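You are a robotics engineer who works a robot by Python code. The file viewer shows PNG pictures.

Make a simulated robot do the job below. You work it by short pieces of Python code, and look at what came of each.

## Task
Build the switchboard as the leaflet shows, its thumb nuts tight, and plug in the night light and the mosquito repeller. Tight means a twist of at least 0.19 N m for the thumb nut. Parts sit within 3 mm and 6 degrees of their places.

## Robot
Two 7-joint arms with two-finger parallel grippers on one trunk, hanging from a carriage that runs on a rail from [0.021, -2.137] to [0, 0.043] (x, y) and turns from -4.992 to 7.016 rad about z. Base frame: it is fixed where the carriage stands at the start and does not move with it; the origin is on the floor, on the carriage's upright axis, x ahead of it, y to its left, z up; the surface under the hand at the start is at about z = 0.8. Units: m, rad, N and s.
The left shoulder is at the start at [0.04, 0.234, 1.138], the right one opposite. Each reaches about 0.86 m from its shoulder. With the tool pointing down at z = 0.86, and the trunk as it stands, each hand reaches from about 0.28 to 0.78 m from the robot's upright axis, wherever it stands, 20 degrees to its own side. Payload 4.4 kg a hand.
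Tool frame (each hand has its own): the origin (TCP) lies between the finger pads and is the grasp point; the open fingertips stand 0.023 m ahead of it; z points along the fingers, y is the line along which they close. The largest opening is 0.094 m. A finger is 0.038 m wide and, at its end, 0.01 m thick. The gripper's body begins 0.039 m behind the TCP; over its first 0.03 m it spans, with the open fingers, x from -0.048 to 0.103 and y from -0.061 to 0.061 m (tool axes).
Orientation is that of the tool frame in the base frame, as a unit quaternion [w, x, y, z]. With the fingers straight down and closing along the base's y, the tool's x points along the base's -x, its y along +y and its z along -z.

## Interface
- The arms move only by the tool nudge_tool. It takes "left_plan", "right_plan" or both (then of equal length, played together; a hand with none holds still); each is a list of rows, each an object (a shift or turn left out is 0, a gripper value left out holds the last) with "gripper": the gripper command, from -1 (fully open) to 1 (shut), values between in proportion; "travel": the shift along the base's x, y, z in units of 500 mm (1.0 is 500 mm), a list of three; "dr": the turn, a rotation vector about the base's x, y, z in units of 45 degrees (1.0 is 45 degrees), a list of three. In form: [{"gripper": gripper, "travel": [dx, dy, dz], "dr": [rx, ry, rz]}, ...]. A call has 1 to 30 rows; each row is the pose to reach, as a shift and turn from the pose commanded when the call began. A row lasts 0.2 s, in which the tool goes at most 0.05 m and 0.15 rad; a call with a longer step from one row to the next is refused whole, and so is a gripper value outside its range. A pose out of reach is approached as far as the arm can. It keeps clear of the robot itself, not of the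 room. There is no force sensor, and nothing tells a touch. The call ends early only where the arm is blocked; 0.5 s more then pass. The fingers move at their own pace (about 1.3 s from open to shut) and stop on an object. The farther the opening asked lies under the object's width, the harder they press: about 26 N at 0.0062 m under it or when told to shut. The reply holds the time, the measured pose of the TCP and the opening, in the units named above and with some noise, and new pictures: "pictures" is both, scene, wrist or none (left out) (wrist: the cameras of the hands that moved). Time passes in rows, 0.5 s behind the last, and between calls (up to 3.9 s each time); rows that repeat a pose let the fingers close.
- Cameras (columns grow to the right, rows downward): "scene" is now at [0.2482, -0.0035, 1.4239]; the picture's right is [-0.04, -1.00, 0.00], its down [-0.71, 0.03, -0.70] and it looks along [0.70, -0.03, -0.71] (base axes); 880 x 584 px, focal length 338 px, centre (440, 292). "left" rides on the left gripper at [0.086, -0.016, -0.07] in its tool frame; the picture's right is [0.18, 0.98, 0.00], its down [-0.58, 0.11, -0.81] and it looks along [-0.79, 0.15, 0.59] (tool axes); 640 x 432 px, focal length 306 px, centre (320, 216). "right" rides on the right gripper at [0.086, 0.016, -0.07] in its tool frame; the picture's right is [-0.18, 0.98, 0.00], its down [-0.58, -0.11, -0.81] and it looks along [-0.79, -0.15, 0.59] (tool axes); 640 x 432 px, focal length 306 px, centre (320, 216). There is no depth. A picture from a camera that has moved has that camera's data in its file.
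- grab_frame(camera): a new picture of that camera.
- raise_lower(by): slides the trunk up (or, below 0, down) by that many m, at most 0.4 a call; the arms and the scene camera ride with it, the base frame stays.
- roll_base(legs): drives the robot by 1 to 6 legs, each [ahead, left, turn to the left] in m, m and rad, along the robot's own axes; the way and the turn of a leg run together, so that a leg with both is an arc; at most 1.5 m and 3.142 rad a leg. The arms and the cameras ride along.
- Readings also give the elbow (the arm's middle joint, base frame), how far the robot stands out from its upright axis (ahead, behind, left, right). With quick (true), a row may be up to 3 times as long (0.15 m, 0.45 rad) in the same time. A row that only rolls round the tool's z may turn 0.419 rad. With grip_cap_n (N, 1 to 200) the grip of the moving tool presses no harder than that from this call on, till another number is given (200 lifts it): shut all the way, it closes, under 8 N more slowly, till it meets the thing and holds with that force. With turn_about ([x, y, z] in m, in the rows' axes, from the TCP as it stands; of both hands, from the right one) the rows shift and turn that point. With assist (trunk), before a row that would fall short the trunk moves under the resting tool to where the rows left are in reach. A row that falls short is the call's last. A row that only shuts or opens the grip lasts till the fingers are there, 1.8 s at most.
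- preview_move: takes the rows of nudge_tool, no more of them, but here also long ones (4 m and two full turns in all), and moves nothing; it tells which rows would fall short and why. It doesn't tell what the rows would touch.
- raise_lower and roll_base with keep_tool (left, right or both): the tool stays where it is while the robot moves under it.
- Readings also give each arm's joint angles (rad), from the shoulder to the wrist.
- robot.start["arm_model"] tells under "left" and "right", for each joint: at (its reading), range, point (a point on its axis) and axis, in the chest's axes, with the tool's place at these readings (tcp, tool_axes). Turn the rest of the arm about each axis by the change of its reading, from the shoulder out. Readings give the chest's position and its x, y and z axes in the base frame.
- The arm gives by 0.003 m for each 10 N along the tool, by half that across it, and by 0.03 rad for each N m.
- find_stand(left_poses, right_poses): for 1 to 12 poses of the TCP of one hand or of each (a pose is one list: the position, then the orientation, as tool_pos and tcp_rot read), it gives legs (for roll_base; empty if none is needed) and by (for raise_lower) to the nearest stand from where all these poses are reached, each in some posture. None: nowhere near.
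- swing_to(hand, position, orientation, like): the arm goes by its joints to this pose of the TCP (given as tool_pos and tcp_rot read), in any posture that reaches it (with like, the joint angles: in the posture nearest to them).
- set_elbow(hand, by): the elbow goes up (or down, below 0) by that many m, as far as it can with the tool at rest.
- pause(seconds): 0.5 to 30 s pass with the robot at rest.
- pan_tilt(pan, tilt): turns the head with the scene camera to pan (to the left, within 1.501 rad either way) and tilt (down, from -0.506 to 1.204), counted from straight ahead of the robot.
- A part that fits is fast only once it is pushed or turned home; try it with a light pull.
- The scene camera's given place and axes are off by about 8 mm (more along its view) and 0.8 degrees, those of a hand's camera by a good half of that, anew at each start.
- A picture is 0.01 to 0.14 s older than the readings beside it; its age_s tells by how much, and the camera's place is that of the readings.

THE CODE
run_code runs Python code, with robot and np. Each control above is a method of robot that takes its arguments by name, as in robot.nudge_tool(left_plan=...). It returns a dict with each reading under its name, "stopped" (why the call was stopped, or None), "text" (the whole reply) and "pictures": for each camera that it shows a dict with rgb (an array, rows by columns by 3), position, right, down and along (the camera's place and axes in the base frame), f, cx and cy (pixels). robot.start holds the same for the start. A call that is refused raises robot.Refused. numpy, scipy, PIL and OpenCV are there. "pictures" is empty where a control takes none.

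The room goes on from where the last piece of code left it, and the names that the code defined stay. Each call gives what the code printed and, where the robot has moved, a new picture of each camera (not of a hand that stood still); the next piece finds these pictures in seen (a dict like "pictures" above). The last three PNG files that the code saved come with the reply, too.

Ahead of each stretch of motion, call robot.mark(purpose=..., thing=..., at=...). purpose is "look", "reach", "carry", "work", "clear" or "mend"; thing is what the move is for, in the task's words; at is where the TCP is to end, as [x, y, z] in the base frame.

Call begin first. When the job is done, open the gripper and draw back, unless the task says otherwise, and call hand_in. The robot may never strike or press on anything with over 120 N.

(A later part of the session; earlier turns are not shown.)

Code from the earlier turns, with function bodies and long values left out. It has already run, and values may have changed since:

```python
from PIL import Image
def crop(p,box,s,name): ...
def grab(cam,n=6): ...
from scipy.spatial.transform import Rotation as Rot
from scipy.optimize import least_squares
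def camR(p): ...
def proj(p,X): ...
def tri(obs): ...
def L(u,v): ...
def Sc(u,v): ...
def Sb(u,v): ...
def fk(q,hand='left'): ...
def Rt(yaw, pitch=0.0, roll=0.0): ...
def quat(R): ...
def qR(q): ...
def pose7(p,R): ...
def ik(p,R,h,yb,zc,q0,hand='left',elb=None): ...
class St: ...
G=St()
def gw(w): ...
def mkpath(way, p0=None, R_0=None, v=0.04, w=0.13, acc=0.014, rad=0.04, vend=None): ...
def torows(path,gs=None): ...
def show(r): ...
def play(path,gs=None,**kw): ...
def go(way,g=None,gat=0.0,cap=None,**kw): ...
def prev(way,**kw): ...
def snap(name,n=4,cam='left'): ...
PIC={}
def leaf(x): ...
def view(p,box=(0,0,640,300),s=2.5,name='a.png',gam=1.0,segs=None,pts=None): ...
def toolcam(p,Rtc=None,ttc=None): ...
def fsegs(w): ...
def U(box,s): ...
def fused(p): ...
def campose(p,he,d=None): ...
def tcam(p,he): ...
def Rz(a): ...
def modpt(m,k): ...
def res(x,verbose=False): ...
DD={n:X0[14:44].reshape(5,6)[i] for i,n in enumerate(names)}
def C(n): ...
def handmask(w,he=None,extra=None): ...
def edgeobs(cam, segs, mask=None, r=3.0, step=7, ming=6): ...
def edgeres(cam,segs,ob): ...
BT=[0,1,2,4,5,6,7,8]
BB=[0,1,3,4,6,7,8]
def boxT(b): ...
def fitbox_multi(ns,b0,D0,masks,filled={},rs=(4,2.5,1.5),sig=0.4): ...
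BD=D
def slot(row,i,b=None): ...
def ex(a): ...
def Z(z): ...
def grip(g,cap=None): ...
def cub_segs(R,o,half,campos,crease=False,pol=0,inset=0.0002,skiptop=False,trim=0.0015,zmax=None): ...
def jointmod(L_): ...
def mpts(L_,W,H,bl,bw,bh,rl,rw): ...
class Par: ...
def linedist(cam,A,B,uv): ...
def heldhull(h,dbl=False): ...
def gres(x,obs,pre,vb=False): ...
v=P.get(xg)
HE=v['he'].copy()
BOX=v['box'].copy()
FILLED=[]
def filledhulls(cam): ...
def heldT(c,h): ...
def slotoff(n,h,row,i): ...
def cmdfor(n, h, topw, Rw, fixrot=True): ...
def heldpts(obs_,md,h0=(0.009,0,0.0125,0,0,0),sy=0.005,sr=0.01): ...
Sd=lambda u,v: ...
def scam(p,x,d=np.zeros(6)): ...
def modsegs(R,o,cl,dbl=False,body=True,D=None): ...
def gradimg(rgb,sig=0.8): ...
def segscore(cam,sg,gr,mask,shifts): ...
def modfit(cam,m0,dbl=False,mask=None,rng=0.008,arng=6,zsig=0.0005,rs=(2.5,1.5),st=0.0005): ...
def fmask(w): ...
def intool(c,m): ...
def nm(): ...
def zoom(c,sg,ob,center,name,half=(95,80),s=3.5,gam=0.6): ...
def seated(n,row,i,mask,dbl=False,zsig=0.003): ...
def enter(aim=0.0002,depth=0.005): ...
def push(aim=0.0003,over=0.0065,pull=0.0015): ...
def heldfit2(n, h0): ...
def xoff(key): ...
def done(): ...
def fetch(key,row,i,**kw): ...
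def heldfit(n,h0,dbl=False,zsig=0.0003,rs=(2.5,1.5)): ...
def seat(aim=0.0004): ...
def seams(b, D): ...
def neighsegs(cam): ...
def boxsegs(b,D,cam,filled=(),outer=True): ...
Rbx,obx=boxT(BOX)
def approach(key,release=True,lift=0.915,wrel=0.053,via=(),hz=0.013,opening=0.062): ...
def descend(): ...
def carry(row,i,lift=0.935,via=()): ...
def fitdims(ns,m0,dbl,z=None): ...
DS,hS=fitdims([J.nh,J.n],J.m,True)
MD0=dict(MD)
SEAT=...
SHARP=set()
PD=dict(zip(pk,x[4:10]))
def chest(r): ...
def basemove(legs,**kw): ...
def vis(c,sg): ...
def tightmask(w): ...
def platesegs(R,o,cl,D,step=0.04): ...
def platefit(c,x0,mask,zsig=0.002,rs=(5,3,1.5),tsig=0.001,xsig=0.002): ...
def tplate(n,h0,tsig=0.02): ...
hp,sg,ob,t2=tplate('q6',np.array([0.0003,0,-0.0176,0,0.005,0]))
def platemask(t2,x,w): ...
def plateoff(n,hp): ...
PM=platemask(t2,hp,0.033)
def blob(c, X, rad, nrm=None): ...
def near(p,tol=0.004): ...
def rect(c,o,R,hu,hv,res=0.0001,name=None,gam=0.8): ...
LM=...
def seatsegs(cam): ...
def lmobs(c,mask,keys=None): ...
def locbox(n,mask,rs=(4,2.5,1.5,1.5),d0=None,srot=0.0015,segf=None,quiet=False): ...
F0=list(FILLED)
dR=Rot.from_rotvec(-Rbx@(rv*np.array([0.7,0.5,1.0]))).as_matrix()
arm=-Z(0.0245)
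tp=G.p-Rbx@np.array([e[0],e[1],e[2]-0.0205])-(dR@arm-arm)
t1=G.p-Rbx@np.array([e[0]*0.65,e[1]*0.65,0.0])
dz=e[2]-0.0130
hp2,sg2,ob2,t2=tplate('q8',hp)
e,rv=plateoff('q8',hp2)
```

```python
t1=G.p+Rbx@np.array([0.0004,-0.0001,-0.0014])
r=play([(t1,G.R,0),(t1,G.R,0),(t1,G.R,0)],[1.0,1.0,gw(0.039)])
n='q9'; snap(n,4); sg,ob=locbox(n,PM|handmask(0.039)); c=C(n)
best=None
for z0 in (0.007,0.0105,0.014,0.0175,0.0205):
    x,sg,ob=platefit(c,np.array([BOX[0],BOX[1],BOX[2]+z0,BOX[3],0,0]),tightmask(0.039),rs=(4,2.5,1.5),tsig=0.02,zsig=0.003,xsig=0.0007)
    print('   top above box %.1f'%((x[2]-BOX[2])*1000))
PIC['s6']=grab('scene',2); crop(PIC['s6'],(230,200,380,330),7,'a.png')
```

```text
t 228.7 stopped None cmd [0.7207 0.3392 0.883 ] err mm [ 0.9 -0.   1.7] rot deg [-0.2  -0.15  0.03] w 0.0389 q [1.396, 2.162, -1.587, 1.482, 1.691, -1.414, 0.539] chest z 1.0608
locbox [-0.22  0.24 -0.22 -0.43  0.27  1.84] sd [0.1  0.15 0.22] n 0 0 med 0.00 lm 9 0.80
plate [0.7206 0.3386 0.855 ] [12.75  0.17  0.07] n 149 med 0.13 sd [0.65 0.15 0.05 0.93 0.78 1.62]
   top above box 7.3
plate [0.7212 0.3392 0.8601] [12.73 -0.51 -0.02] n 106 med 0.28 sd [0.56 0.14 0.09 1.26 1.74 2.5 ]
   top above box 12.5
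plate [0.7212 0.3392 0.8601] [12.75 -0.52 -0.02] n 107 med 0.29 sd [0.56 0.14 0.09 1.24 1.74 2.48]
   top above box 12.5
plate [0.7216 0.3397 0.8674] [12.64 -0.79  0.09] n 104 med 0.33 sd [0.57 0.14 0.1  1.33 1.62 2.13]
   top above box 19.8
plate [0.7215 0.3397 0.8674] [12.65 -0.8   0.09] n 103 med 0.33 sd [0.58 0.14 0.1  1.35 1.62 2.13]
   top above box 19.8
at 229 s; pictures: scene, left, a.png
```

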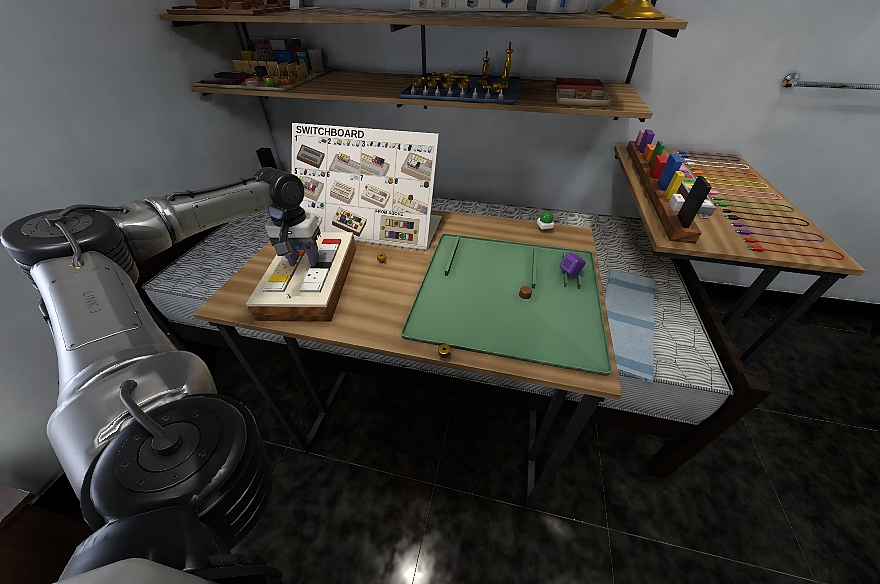

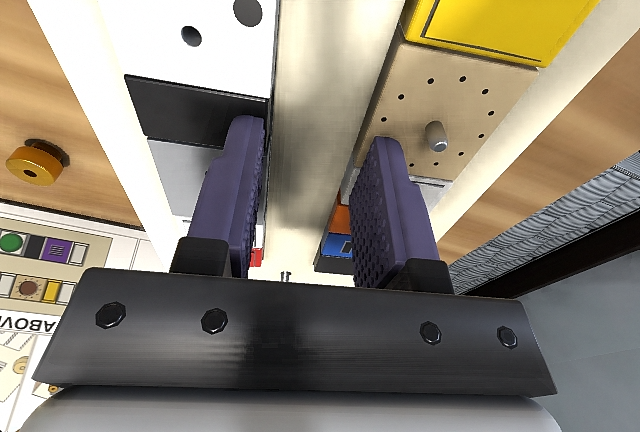

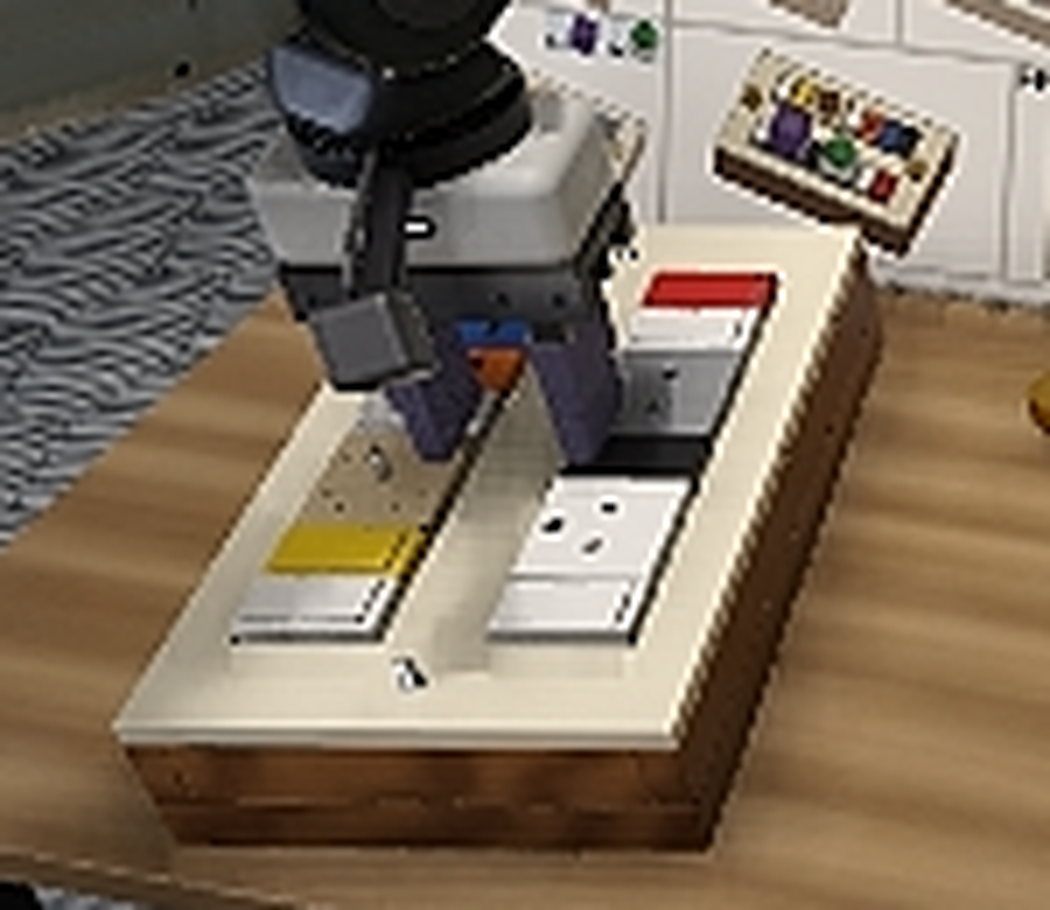

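```python
def circ(o,r,n=48,R=np.eye(3)): 
    a=np.linspace(0,2*np.pi,n+1); P_=o+np.c_[r*np.cos(a),r*np.sin(a),0*a]@R.T; return [(P_[i],P_[i+1]) for i in range(n)]
def cyl_outline(o,r,h,campos,R=np.eye(3),top=True,bottom=True,sides=True,near_top=False,n=16,pol=0):
    # o: centre of the top disc; silhouette segments of a cylinder
    c=R.T@(campos-o); az=np.arctan2(c[1],c[0]); d=np.hypot(c[0],c[1]); ha=np.arccos(min(r/d,0.999)); S_=[]
    E=lambda a:R@np.array([np.cos(a),np.sin(a),0]); Pz=lambda a,z:o+r*E(a)+R[:,2]*z
    def arc(a0,a1,z,sgn=1):
        aa=np.linspace(a0,a1,n//2+1); k=1/np.cos((aa[1]-aa[0])/2)**0.67
        for i in range(n//2): S_.append((o+r*k*E(aa[i])+R[:,2]*z,o+r*k*E(aa[i+1])+R[:,2]*z,E((aa[i]+aa[i+1])/2),pol))
    if top: arc(az+ha,az+2*np.pi-ha,0)
    if near_top: arc(az-ha,az+ha,0)
    if bottom: arc(az-ha,az+ha,-h)
    if sides:
        for s in(-1,1): S_.append((Pz(az+s*ha,-0.001),Pz(az+s*ha,-h+0.001),E(az+s*ha),pol))
    return S_
def cylfit(cams,x0,masks=None,rs=(5,3,2,1.5),sig=None,holer=None):
    # x: cx,cy,ztop,r,h
    x=np.array(x0,float); sig=np.array([1,1,1,1,1] if sig is None else sig)
    for r_ in rs:
        rel=[c['position']-x[:3] for c in cams]
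        def SG(x,i):
            S_=cyl_outline(x[:3],x[3],x[4],x[:3]+rel[i])
            return S_
        obs=[edgeobs(c,SG(x,i),None if masks is None else masks[i],r_,step=4,ming=4) for i,c in enumerate(cams)]
        def f(x):
            e=np.concatenate([edgeres(c,SG(x,i),obs[i]) for i,c in enumerate(cams)])/0.6; return np.r_[e/(1+e**2)**0.35,(x-x0)/sig]
        so=least_squares(f,x,x_scale=0.001); x=so.x
    print('cyl',x[:3],'r,h',(x[3:]*1000).round(2),[len(o) for o in obs],'sd',(np.sqrt(np.diag(np.linalg.inv(so.jac.T@so.jac)))*1000).round(2)); return x,[SG(x,i) for i in range(len(cams))],obs
ns=['l5','h6','p45','p50','q9','p28'] ; ns=[n for n in ns if 20<proj(C(n),v['wnut'])[0]<620 and proj(C(n),v['wnut'])[1]>20]; print(ns)
cams=[C(n) for n in ns]; xn,sgs_,obs=cylfit(cams,[0.8377,0.1955,0.8207,0.0118,0.011])
ims=[]
for i,c in enumerate(cams):
    zoom(c,sgs_[i],obs[i],xn[:3]-Z(0.008),'t.png',(45,45),4,0.7); ims.append(np.array(Image.open('t.png')))
Image.fromarray(np.hstack(ims[:4])).save('a.png')
import os; os.remove('t.png')
```

```text
['l5', 'p45', 'p50', 'q9']
cyl [0.8377 0.196  0.8196] r,h [12.29 10.62] [35, 27, 31, 26] sd [0.08 0.06 0.1  0.06 0.15]
at 229 s; pictures: a.png
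```

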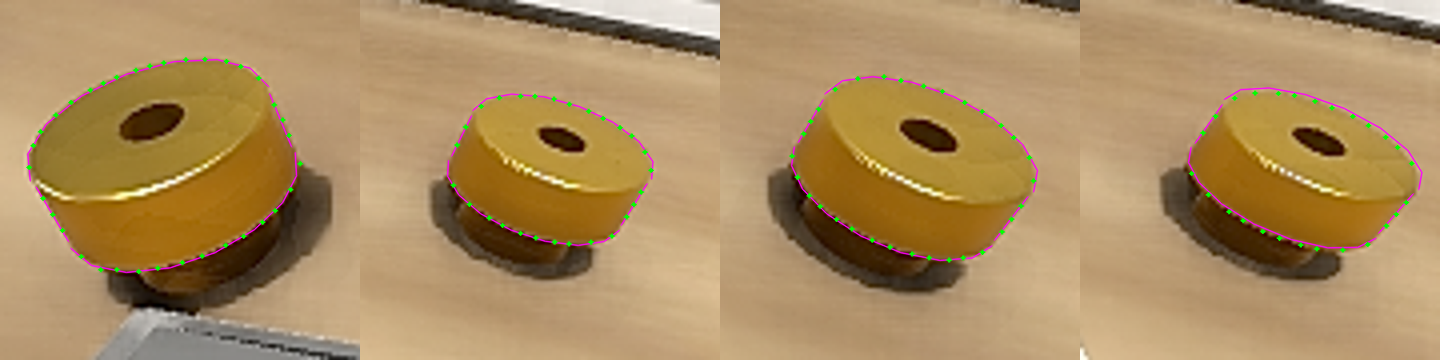

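```python
NUT1=np.array([0.8377,0.196,0.820])
robot.mark(purpose='reach',thing='thumb nut',at=[0.8377,0.196,0.8345])
way=[(np.r_[G.p[:2],0.925],G.R),((NUT1[0],NUT1[1],0.915),Rt(100)),((NUT1[0],NUT1[1],0.872),Rt(100))]
prev(way+[((NUT1[0],NUT1[1],0.8345),Rt(100)),((NUT1[0],NUT1[1],0.92),Rt(100)),((0.836,0.3644,0.92),Rt(158)),((0.836,0.3644,0.888),Rt(158))])
r=go(way,g=gw(0.043),gat=1.0,v=0.045,rad=0.025)
n='n1'; snap(n,4); c=C(n); xn1,sg,ob=cylfit([c],[*NUT1,0.0123,0.0106],[fmask(0.043)],sig=[1,1,0.001,0.0001,0.0002],rs=(8,4,2,1.5)); intool(c,np.r_[xn1[:3],0])
zoom(c,sg[0],ob[0],xn1[:3]-Z(0.008),'a.png',(60,60),5,0.7);
```

```text
28 every row is in reach
t 232.6 stopped None cmd [0.8377 0.196  0.872 ] err mm [ 0.6 -0.7  0.3] rot deg [ 0.51 -0.28 -0.1 ] w 0.0429 q [1.206, 1.705, -1.389, 1.122, 1.682, -1.431, 2.175] chest z 1.0635
cyl [0.8386 0.1949 0.8198] r,h [12.3  10.47] [36] sd [0.19 0.5  0.73 0.08 0.19]
in tool mm [ 1.01 -0.23 52.42] rot [ 0.11  0.46 99.93]
at 233 s; pictures: scene, left, a.png
```

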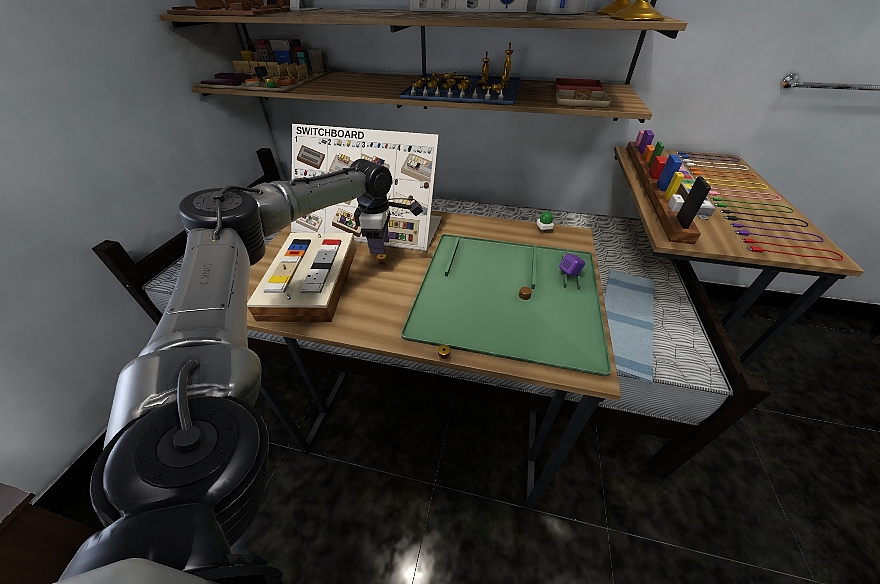

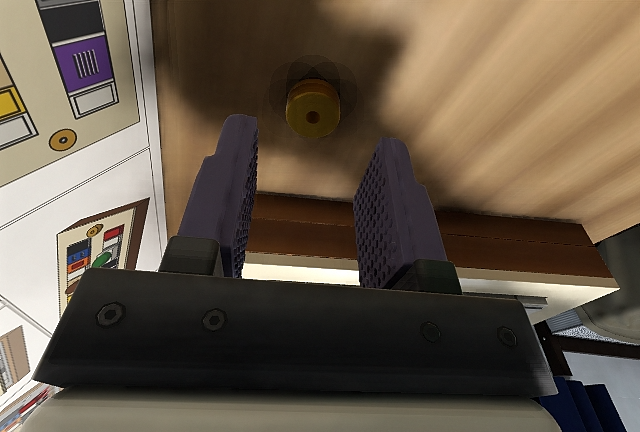

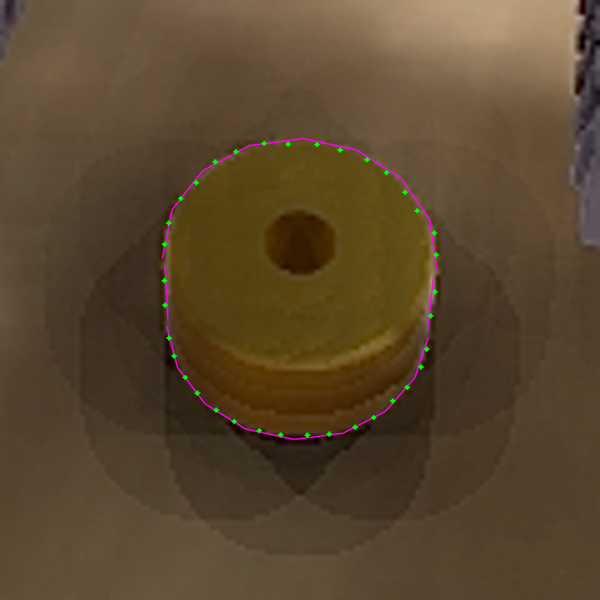

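```python
import inspect
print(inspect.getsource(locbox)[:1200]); print(NUT1, xn1, MD0, DS)
c=C('n1'); view(c,(120,60,520,360),2.5,'a.png',0.8)
print(G.last.keys())
```

```text
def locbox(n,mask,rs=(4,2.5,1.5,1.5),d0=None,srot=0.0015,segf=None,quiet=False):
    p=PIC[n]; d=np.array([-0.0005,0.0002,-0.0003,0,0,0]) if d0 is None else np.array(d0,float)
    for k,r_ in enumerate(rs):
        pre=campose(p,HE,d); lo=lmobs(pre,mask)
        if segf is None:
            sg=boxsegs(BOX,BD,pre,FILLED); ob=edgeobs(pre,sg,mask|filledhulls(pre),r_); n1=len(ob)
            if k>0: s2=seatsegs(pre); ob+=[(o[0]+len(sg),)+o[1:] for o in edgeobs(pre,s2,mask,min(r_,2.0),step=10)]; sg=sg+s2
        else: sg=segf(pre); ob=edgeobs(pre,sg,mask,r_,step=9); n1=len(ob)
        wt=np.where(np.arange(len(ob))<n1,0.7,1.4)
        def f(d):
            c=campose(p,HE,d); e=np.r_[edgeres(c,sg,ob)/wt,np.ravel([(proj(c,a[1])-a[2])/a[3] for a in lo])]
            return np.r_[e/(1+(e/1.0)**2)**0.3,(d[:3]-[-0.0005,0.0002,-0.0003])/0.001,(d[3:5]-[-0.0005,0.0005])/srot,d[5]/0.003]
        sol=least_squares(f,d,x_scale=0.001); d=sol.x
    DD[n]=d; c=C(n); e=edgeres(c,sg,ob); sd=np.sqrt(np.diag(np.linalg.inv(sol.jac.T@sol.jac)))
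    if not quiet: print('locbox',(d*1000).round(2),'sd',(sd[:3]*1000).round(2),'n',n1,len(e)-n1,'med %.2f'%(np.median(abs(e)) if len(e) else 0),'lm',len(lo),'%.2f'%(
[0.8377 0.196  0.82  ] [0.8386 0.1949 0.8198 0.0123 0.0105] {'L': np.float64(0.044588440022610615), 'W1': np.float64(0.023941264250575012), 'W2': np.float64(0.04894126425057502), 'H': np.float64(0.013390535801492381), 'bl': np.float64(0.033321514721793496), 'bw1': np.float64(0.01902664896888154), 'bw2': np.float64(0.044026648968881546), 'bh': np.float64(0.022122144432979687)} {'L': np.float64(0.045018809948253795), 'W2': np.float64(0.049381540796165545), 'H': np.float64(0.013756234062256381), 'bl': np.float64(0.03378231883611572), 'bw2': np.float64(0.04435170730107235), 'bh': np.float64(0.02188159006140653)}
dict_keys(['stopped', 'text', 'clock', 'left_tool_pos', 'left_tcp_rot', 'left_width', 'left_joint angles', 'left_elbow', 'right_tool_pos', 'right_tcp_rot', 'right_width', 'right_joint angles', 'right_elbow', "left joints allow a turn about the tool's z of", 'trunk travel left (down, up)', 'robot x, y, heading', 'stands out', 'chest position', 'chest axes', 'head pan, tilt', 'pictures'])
at 233 s; pictures: a.png
```

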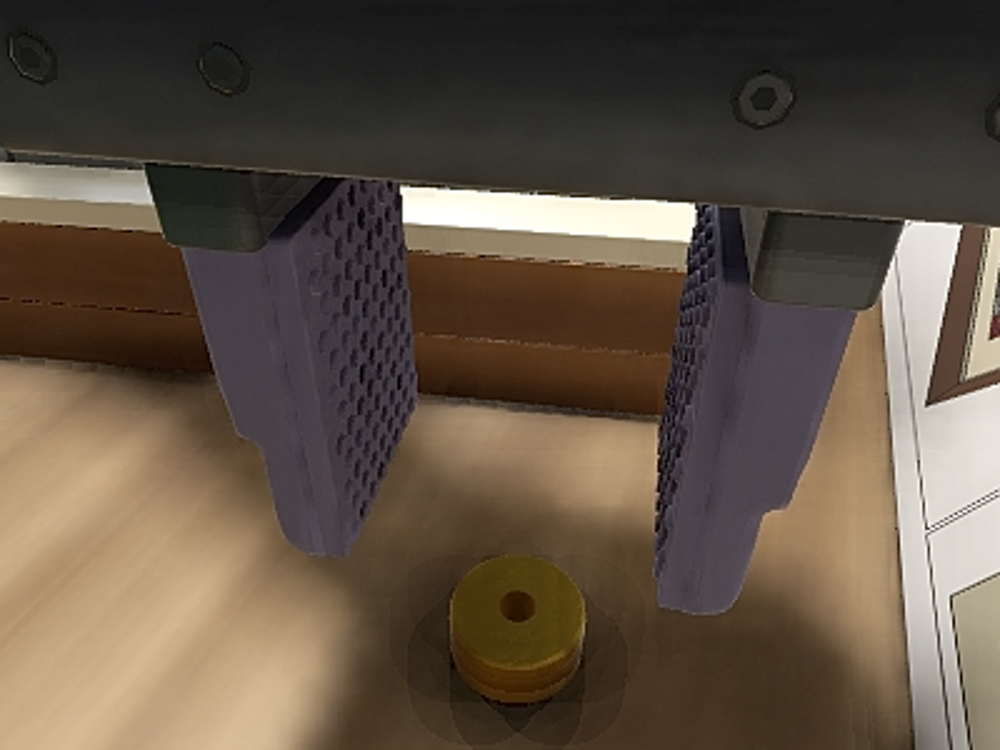

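```python
c=C('n1'); zoom(c,None,None,np.array([0.8386,0.1949,0.812]),'a.png',half=(50,45),s=9,gam=0.55)
print(G.last["left joints allow a turn about the tool's z of"], G.last['left_joint angles'])
print(list(PIC.keys())[-20:])
```

```text
[5.061, -0.698] [1.206, 1.705, -1.389, 1.122, 1.682, -1.431, 2.175]
['p56', 'p57', 'p58', 'p59', 'p60', 'r1', 'q1', 'r2', 's4', 'q2', 'q3', 'q4', 'q5', 'q6', 'q7', 'q8', 's5', 'q9', 's6', 'n1']
at 233 s; pictures: a.png
```

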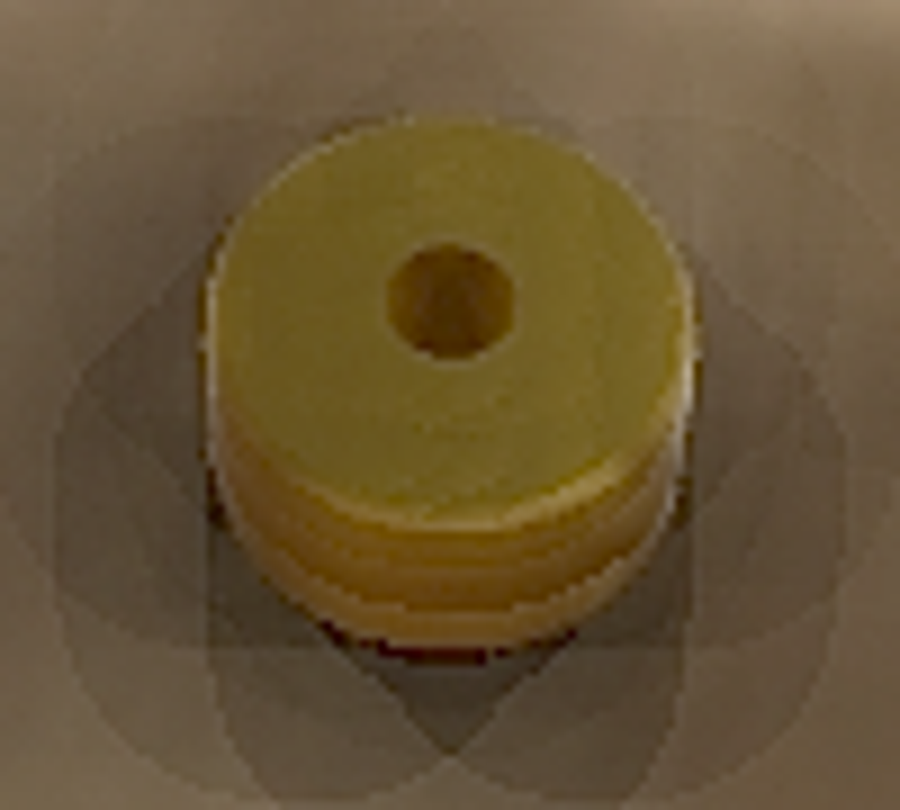

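```python
robot.mark(purpose='reach',thing='thumb nut',at=[0.838,0.1952,0.8335])
go([((0.838,0.1952,0.8335),Rt(100))],g=gw(0.036),v=0.025,acc=0.01)
snap('n2',4); c=C('n2')
x,sg,ob=cylfit([c],[0.8386,0.1949,0.8198,0.0123,0.0105],[tightmask(PIC['n2']['w'])],sig=[1,1,0.0005,0.0003,0.0005])
print('in tool',(c['R'].T@(x[:3]-c['t'])*1000).round(2))
zoom(c,sg[0],ob[0],x[:3],'a.png',half=(95,80),s=4,gam=0.6)
```

```text
t 234.3 stopped None cmd [0.838  0.1952 0.8335] err mm [ 0.3 -0.7  0.3] rot deg [ 0.51 -0.28 -0.1 ] w 0.0356 q [1.161, 1.679, -1.463, 1.1, 1.74, -1.326, 2.162] chest z 1.0635
cyl [0.8381 0.1935 0.8197] r,h [12.3  10.11] [40] sd [0.18 0.51 0.48 0.1  0.25]
in tool [ 0.74  0.48 14.65]
at 234 s; pictures: scene, left, a.png
```

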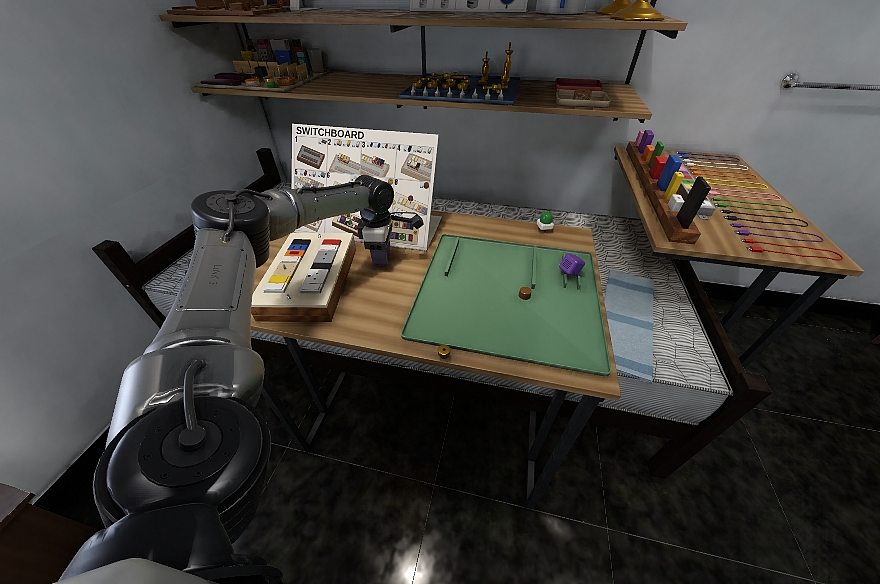

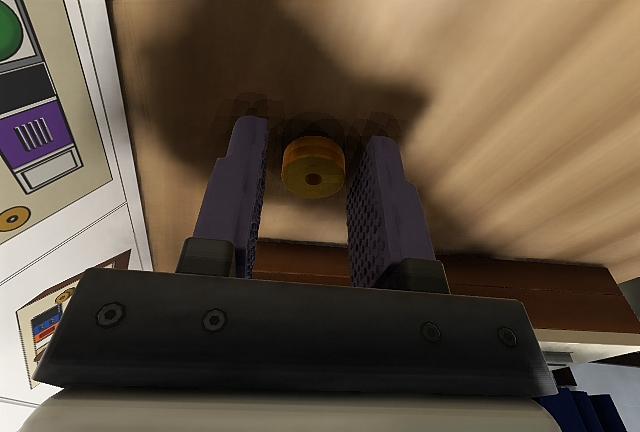

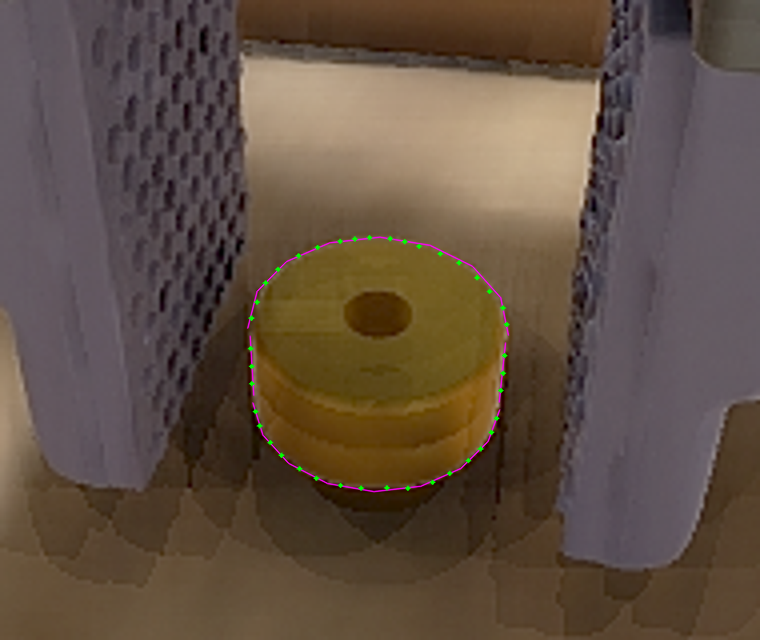

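```python
grip(1.0)
STUD=[obx+Rbx@np.array([s_*0.118,0,0.0183]) for s_ in (1,-1)]; print(STUD)
way=[((0.836,0.205,0.915),Rt(108)),((STUD[0][0]-0.0005,STUD[0][1]+0.0007,0.925),Rt(155)),((STUD[0][0]-0.0005,STUD[0][1]+0.0007,0.911),Rt(158))]
prev(way)
if G.last['left_width']>0.019:
    robot.mark(purpose='carry',thing='thumb nut',at=[float(a) for a in way[-1][0]])
    go(way,vend=0.008)
    snap('n3',6); c=C('n3'); view(c,(60,0,580,330),2,'a.png',0.7)
```

```text
t 235.0 stopped None cmd [0.838  0.1952 0.8335] err mm [ 0.2 -0.5  0.3] rot deg [ 0.51 -0.28 -0.1 ] w 0.0237 q [1.159, 1.681, -1.463, 1.101, 1.74, -1.325, 2.162] chest z 1.0635
[array([0.8359, 0.3644, 0.8659]), array([0.6055, 0.3133, 0.8659])]
12 every row is in reach
t 238.1 stopped None cmd [0.8354 0.3651 0.911 ] err mm [ 0.4 -0.2  1.1] rot deg [ 0.45  0.5  -0.15] w 0.0236 q [1.21, 1.791, -1.375, 0.745, 1.73, -1.529, 2.73] chest z 1.0598
at 238 s; pictures: scene, left, a.png
```

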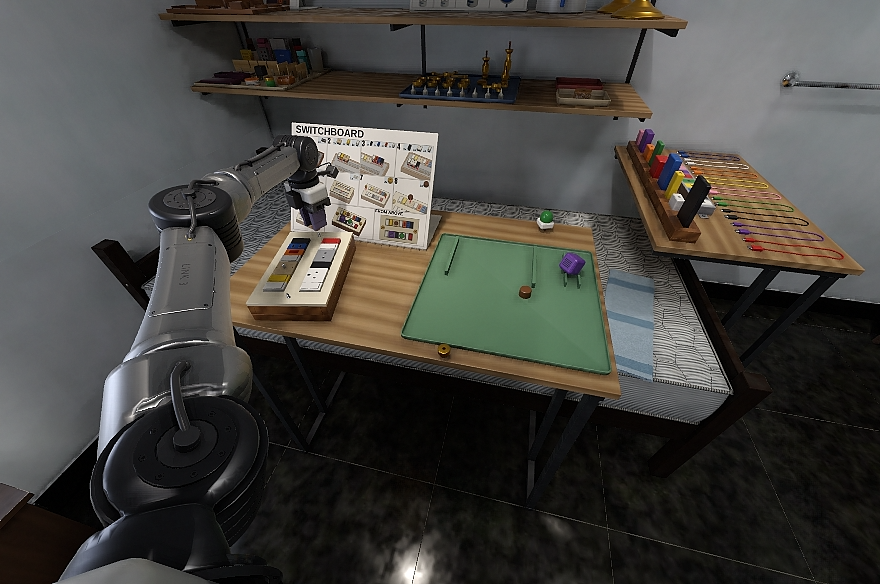

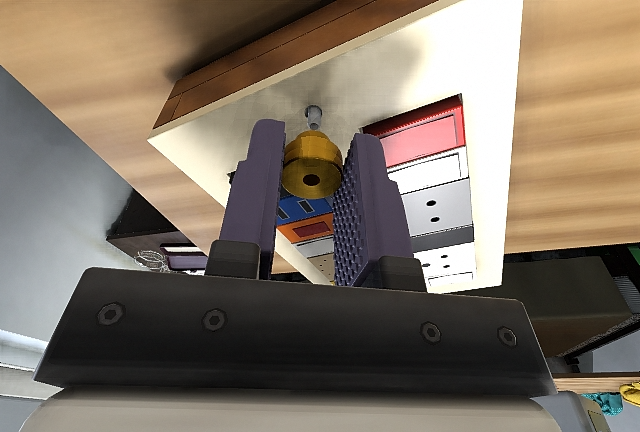

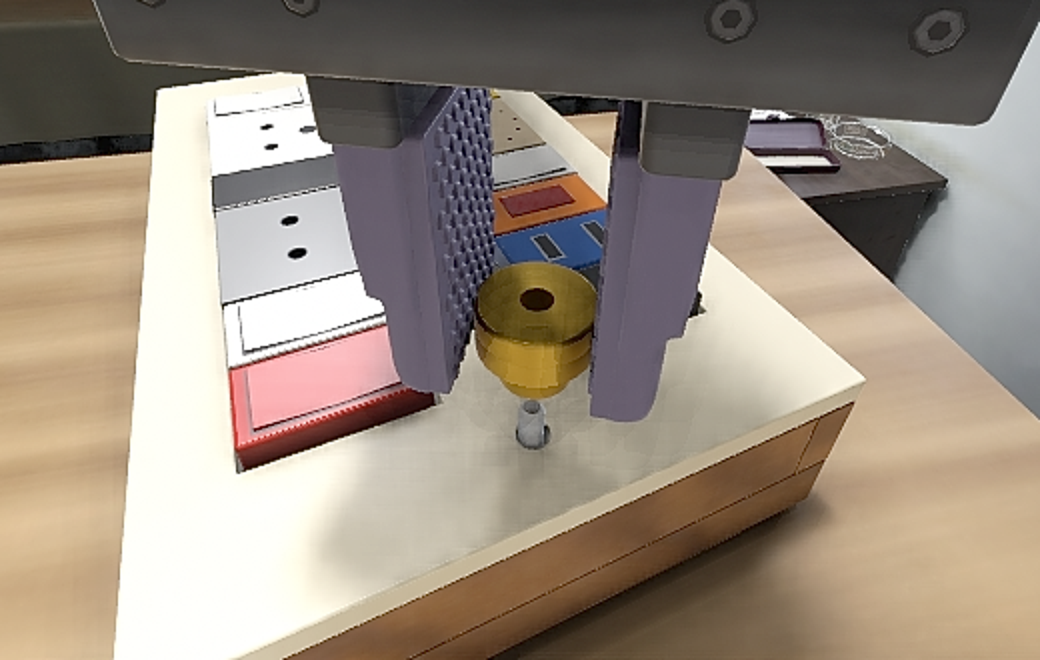

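```python
print(PD)
tc=tcam(PIC['n3'],HE)
zoom(C('n3'),None,None,STUD[0]+[0,0,0.01],'a.png',half=(60,60),s=7,gam=0.7)
print([ (k,globals()[k]) for k in ['PL','PL2'] ])
```

```text
{'L': np.float64(0.2754774021341638), 'W': np.float64(0.1700231741844276), 'T': np.float64(0.007159863646268412), 'wl': np.float64(0.20152296962060193), 'ww': np.float64(0.046585986605413764), 'V': np.float64(0.0399721149679522)}
[('PL', array([ 0.8962, -0.093 ,  0.8277, -1.5604])), ('PL2', array([ 0.8962, -0.093 ,  0.8277,  1.5812]))]
at 238 s; pictures: a.png
```

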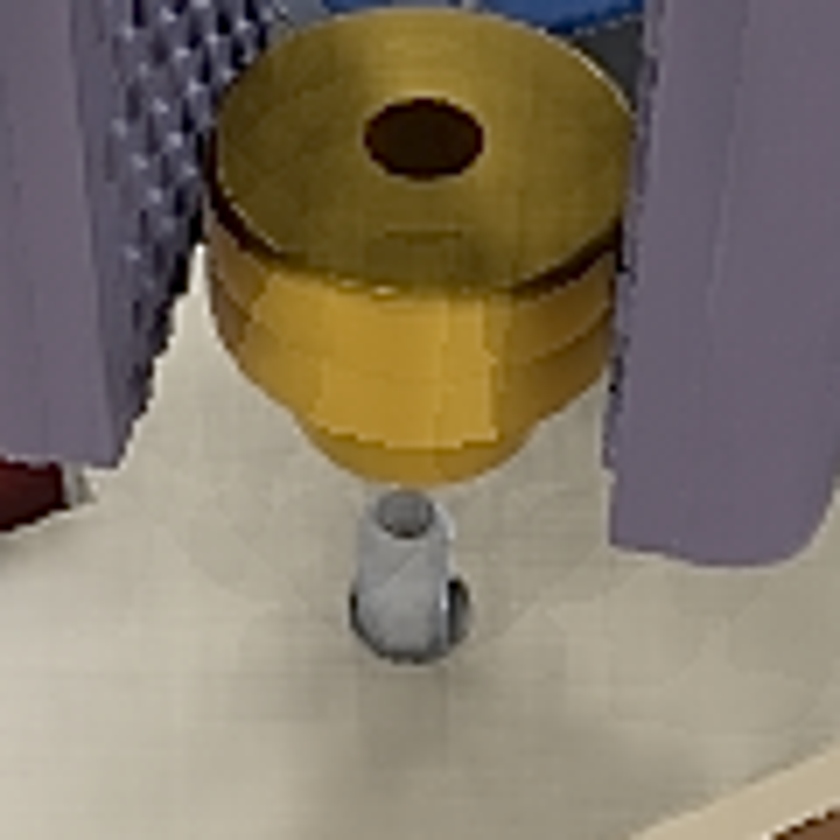

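```python
def nutT(n,x0=(0.0007,0,0.0146)):
    # nut top centre in tool frame, from the hand camera
    p=PIC[n]; tc=tcam(p,HE); F=np.diag([1,-1,-1.]); cc=dict(tc)
    for k in('position','right','down','along'): cc[k]=F@tc[k]
    x=np.r_[F@np.array(x0),0.0123,0.0102]; m=tightmask(p['w']+0.001)
    x,sg,ob=cylfit([cc],x,[m],rs=(4,2.5,1.5),sig=[0.002,0.0005,0.0004,0.0002,0.0004])
    b=blob(cc,x[:3],0.0032); h=F@x[:3]; print('nut in tool',(h*1000).round(2),'hole',None if b is None else ((F@b[0])*1000).round(2), None if b is None else round(b[1]*1000,2))
    return h,cc,sg[0],ob[0]
h1,cc,sg,ob=nutT('n3')
zoom(cc,sg,ob,np.diag([1,-1,-1.])@h1,'a.png',half=(60,60),s=6,gam=0.7)
def nuthull(h): return [[h+np.array([0.0125*np.cos(a),0.0125*np.sin(a),z]) for a in np.arange(16)*np.pi/8 for z in(0,0.0105)],[h+np.array([0.0085*np.cos(a),0.0085*np.sin(a),z]) for a in np.arange(16)*np.pi/8 for z in(0.01,0.02)]]
def outer(c,off=np.zeros(3)):
    R=Rbx@Rz(off[2]); o=obx+Rbx@np.array([off[0],off[1],0.0073]); cl=R.T@(c['position']-o)
    return platesegs(R,o,cl,PD)
m=handmask(PIC['n3']['w'],extra=nuthull(h1))
c=C('n3'); x,sg,ob=platefit(c,np.r_[obx+[0,0,0.0073],BOX[3]],m,zsig=0.0015)
print(x[:3]-obx-[0,0,0.0073], np.degrees(x[3]-BOX[3]))
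view(c,(60,0,580,330),2,'b.png',0.7,[a[:2] for a in sg],[o[2] for o in ob])
for k,Xw,u,s_,Xm in lmobs(c,m): print(k,((Xm-Xw)*1000).round(2))
b=blob(c,STUD[0],0.002); print('stud',None if b is None else ((b[0]-STUD[0])*1000).round(2),b)
print('nut bottom',c['t']+c['R']@(h1+[0,0,0.02]))
```

```text
cyl [ 0.0002  0.0002 -0.0146] r,h [12.28 10.26] [22] sd [0.42 0.14 0.37 0.12 0.3 ]
nut in tool [ 0.18 -0.2  14.6 ] hole [-0.42 -0.11 14.6 ] 3.25
plate [0.7207 0.3384 0.8559] [12.75 -0.03  0.02] n 167 med 0.25 sd [0.07 0.08 0.13 0.75 0.91 0.87]
[ 0.     -0.0004  0.001 ] 0.2524266289358739
g1 [-2.02 -0.77  0.  ]
g2 [-1.92 -0.82  0.  ]
stud [-0.77 -0.15  0.  ] (array([0.8351, 0.3642, 0.8659]), np.float64(0.0021982260411954465))
nut bottom [0.8357 0.3647 0.8777]
at 238 s; pictures: a.png, b.png
```

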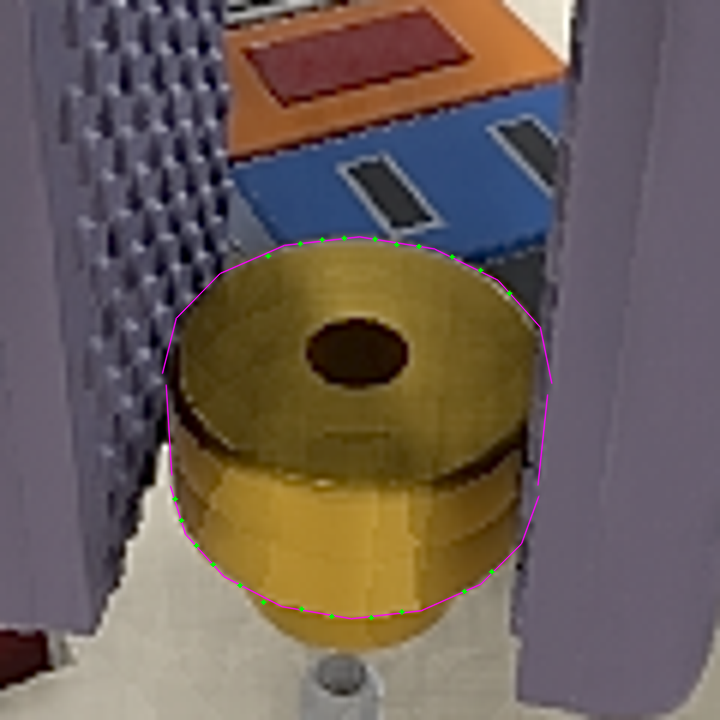

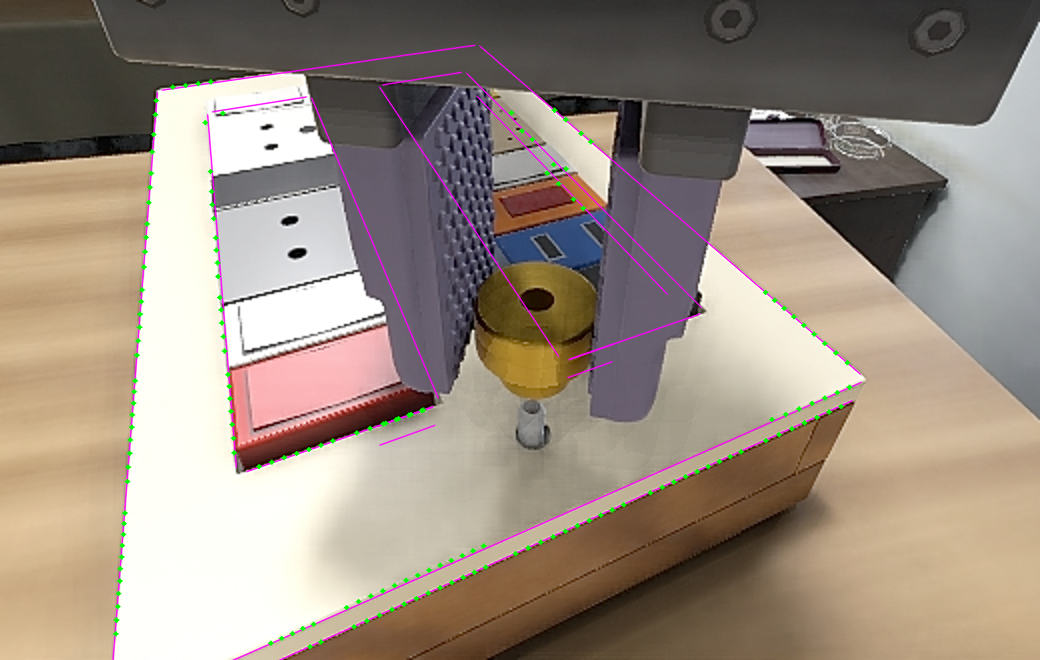

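```python
h1=np.array([0.0,-0.00015,0.0146])
tgt=G.p+np.array([0.00025,-0.0007,-0.0128])
robot.mark(purpose='carry',thing='thumb nut',at=[float(a) for a in tgt])
go([(G.p+np.array([0.00025,-0.0007,-0.007]),G.R),(tgt,G.R)],v=0.005,acc=0.004,rad=0.002)
def look(n,h=None,show_=True,k=6):
    snap(n,k); w=PIC[n]['w']; c=C(n)
    m=handmask(w,extra=None if h is None else nuthull(h))
    x,sg,ob=platefit(c,np.r_[obx+[0,-0.0004,0.0075],BOX[3]+0.004],m,zsig=0.0015)
    dz=x[2]-(obx[2]+0.0073); print('tool z (plate-referred) %.4f'%(c['t'][2]-dz),'cmd',G.p[2].round(4),'read',c['t'])
    return c,x
c,x=look('n4',h1); h,cc,sg,ob=nutT('n4',h1)
zoom(c,None,None,STUD[0],'a.png',half=(70,60),s=6,gam=0.7)
```

```text
t 239.0 stopped None cmd [0.8356 0.3644 0.8982] err mm [ 0.8 -1.3  1.1] rot deg [ 0.43  0.38 -0.15] w 0.0236 q [1.216, 1.789, -1.428, 0.752, 1.763, -1.494, 2.731] chest z 1.0598
plate [0.7214 0.3378 0.8542] [12.77 -0.02 -0.  ] n 166 med 0.21 sd [0.06 0.08 0.14 0.7  0.91 0.91]
tool z (plate-referred) 0.9004 cmd 0.8982 read [0.8361 0.3631 0.8997]
cyl [ 0.0002  0.0002 -0.0146] r,h [12.28 10.3 ] [23] sd [0.42 0.14 0.37 0.12 0.3 ]
nut in tool [ 0.16 -0.22 14.61] hole [-0.4  -0.13 14.61] 3.25
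at 239 s; pictures: scene, left, a.png
```

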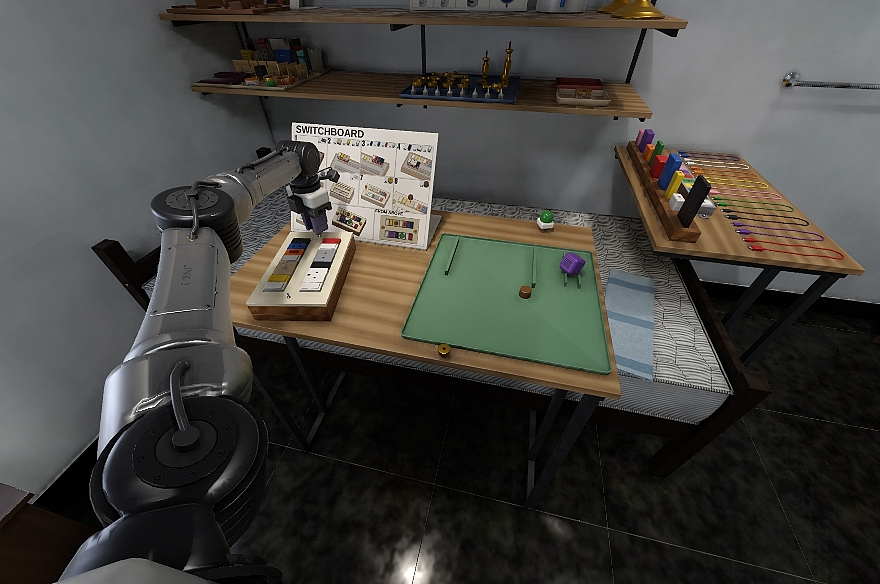

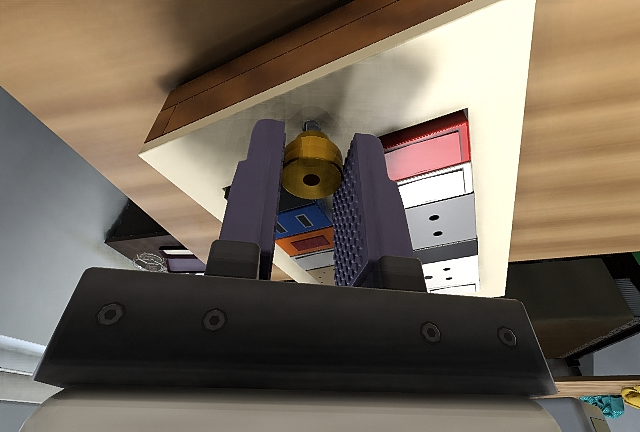

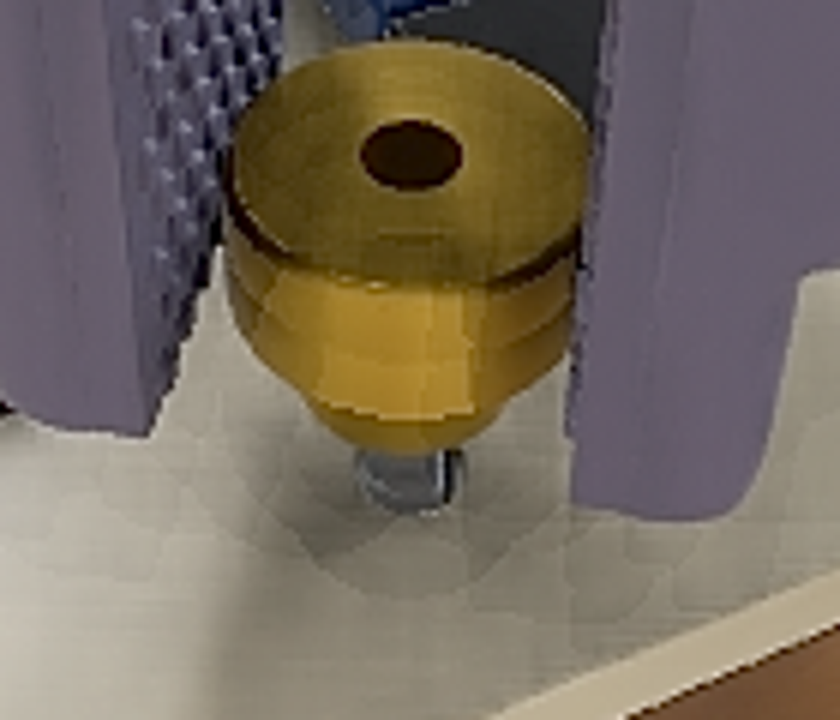

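```python
def prof(L_,vmax,acc,vend=None):
    K=1
    while True:
        st=np.minimum(np.minimum(acc*(np.arange(K)+1),(acc if vend is None else vend)*(K-np.arange(K))),vmax)
        if st.sum()>=L_: break
        K+=1
    return np.cumsum(st)/st.sum()
def twist(deg,dz=0.0,w=0.36,acc=0.13,vend=None,dxy=(0,0),g=None,dry=False):
    fr=prof(abs(np.radians(deg)),w,acc,vend); d=np.array([dxy[0],dxy[1],dz])
    rows=[{'travel':[float(a) for a in f*d/0.5],'dr':[0.0,0.0,float(f*deg/45)],'gripper':float(G.g if g is None else g)} for f in fr]
    if dry: print(len(rows),robot.preview_move(left_plan=rows)['text']); return
    r=robot.nudge_tool(left_plan=rows); G.p=G.p+d; G.R=Rz(np.radians(deg))@G.R; G.last=r
    if g is not None: G.g=g
    G.log.append((G.p.copy(),G.R.copy(),{a:b for a,b in r.items() if a!='pictures'}))
    if r['stopped']: print(r['text'])
    show(r); return r
print(Rz(0.1))
robot.mark(purpose='work',thing='thumb nut',at=[float(a) for a in G.p+[0,0,-0.001]])
try: twist(-120,-0.0008,w=0.3)
except robot.Refused as e: print('refused',e)
else:
    c,x=look('n5',h1); h,cc,sg,ob=nutT('n5',h1); zoom(c,None,None,STUD[0],'a.png',half=(70,60),s=6,gam=0.7)
```

```text
[[ 0.995  -0.0998  0.    ]
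 [ 0.0998  0.995   0.    ]
 [ 0.      0.      1.    ]]
t 241.2 stopped None cmd [0.8356 0.3644 0.8974] err mm [-0.8 -0.2  1.4] rot deg [-0.03 -0.62 -0.08] w 0.0236 q [1.206, 1.806, -1.4, 0.775, 1.761, -1.491, 0.648] chest z 1.0517
plate [0.7216 0.3395 0.8561] [12.77  0.09  0.03] n 105 med 0.17 sd [0.08 0.16 0.13 1.33 0.79 0.93]
tool z (plate-referred) 0.8979 cmd 0.8974 read [0.8346 0.364  0.899 ]
cyl [ 0.0003  0.0002 -0.0147] r,h [12.21 10.18] [23] sd [0.42 0.13 0.37 0.11 0.3 ]
nut in tool [ 0.27 -0.19 14.67] hole [-0.62 -0.11 14.67] 3.22
at 241 s; pictures: scene, left, a.png
```

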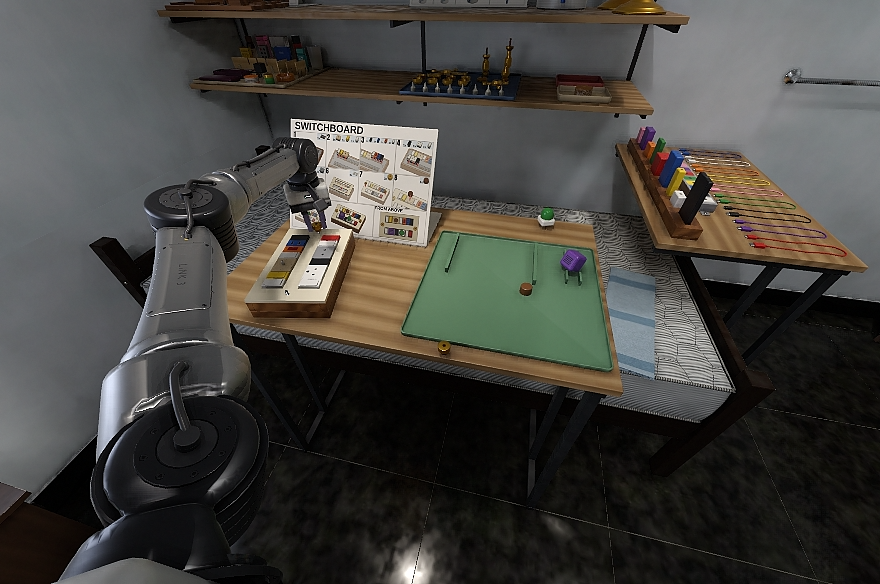

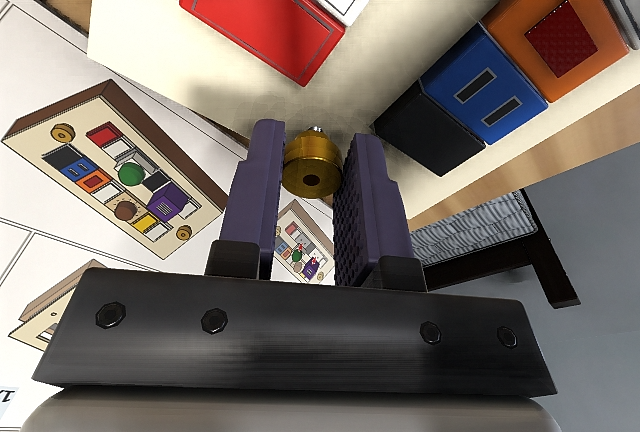

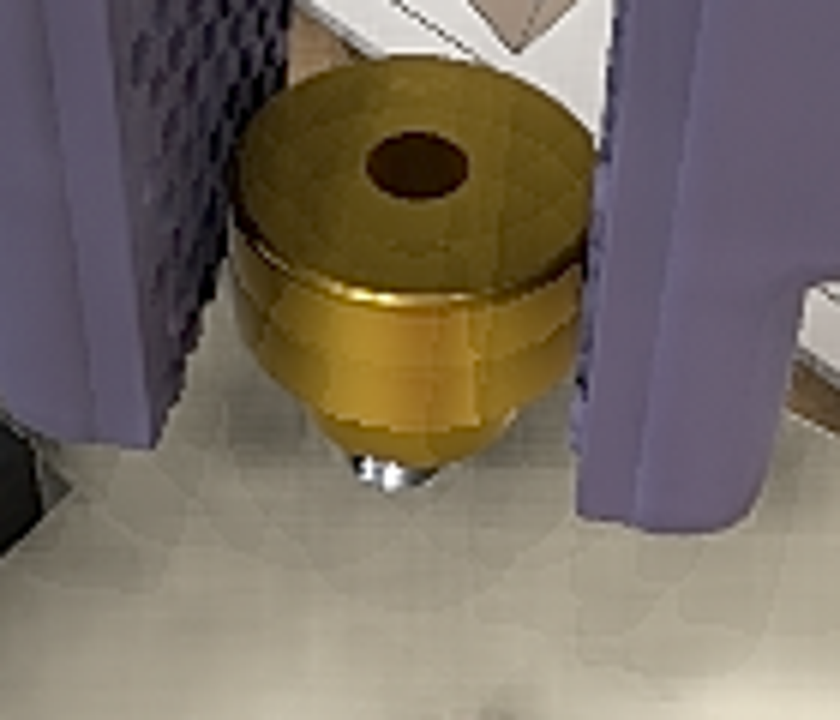

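```python
print(G.last["left joints allow a turn about the tool's z of"])
robot.mark(purpose='work',thing='thumb nut',at=[float(a) for a in G.p+[0,0,-0.003]])
twist(-194,-0.003,w=0.33)
c,x=look('n6',h1); h,cc,sg,ob=nutT('n6',h1); zoom(c,None,None,STUD[0],'a.png',half=(70,60),s=6,gam=0.7)
```

```text
[3.665, -2.269]
t 243.9 stopped None cmd [0.8356 0.3644 0.8944] err mm [ 1.  -1.1  0.2] rot deg [0.29 0.3  0.01] w 0.0236 q [1.26, 1.785, -1.428, 0.745, 1.73, -1.515, -2.747] chest z 1.0518
plate [0.7207 0.3386 0.855 ] [12.18 -0.03 -0.03] n 167 med 0.16 sd [0.08 0.07 0.13 0.74 0.91 0.92]
tool z (plate-referred) 0.8948 cmd 0.8944 read [0.8366 0.3632 0.8948]
cyl [ 0.0007  0.0003 -0.0147] r,h [12.26 10.21] [23] sd [0.42 0.14 0.37 0.12 0.31]
nut in tool [ 0.71 -0.26 14.66] hole [ 0.06 -0.18 14.66] 3.25
at 244 s; pictures: scene, left, a.png
```

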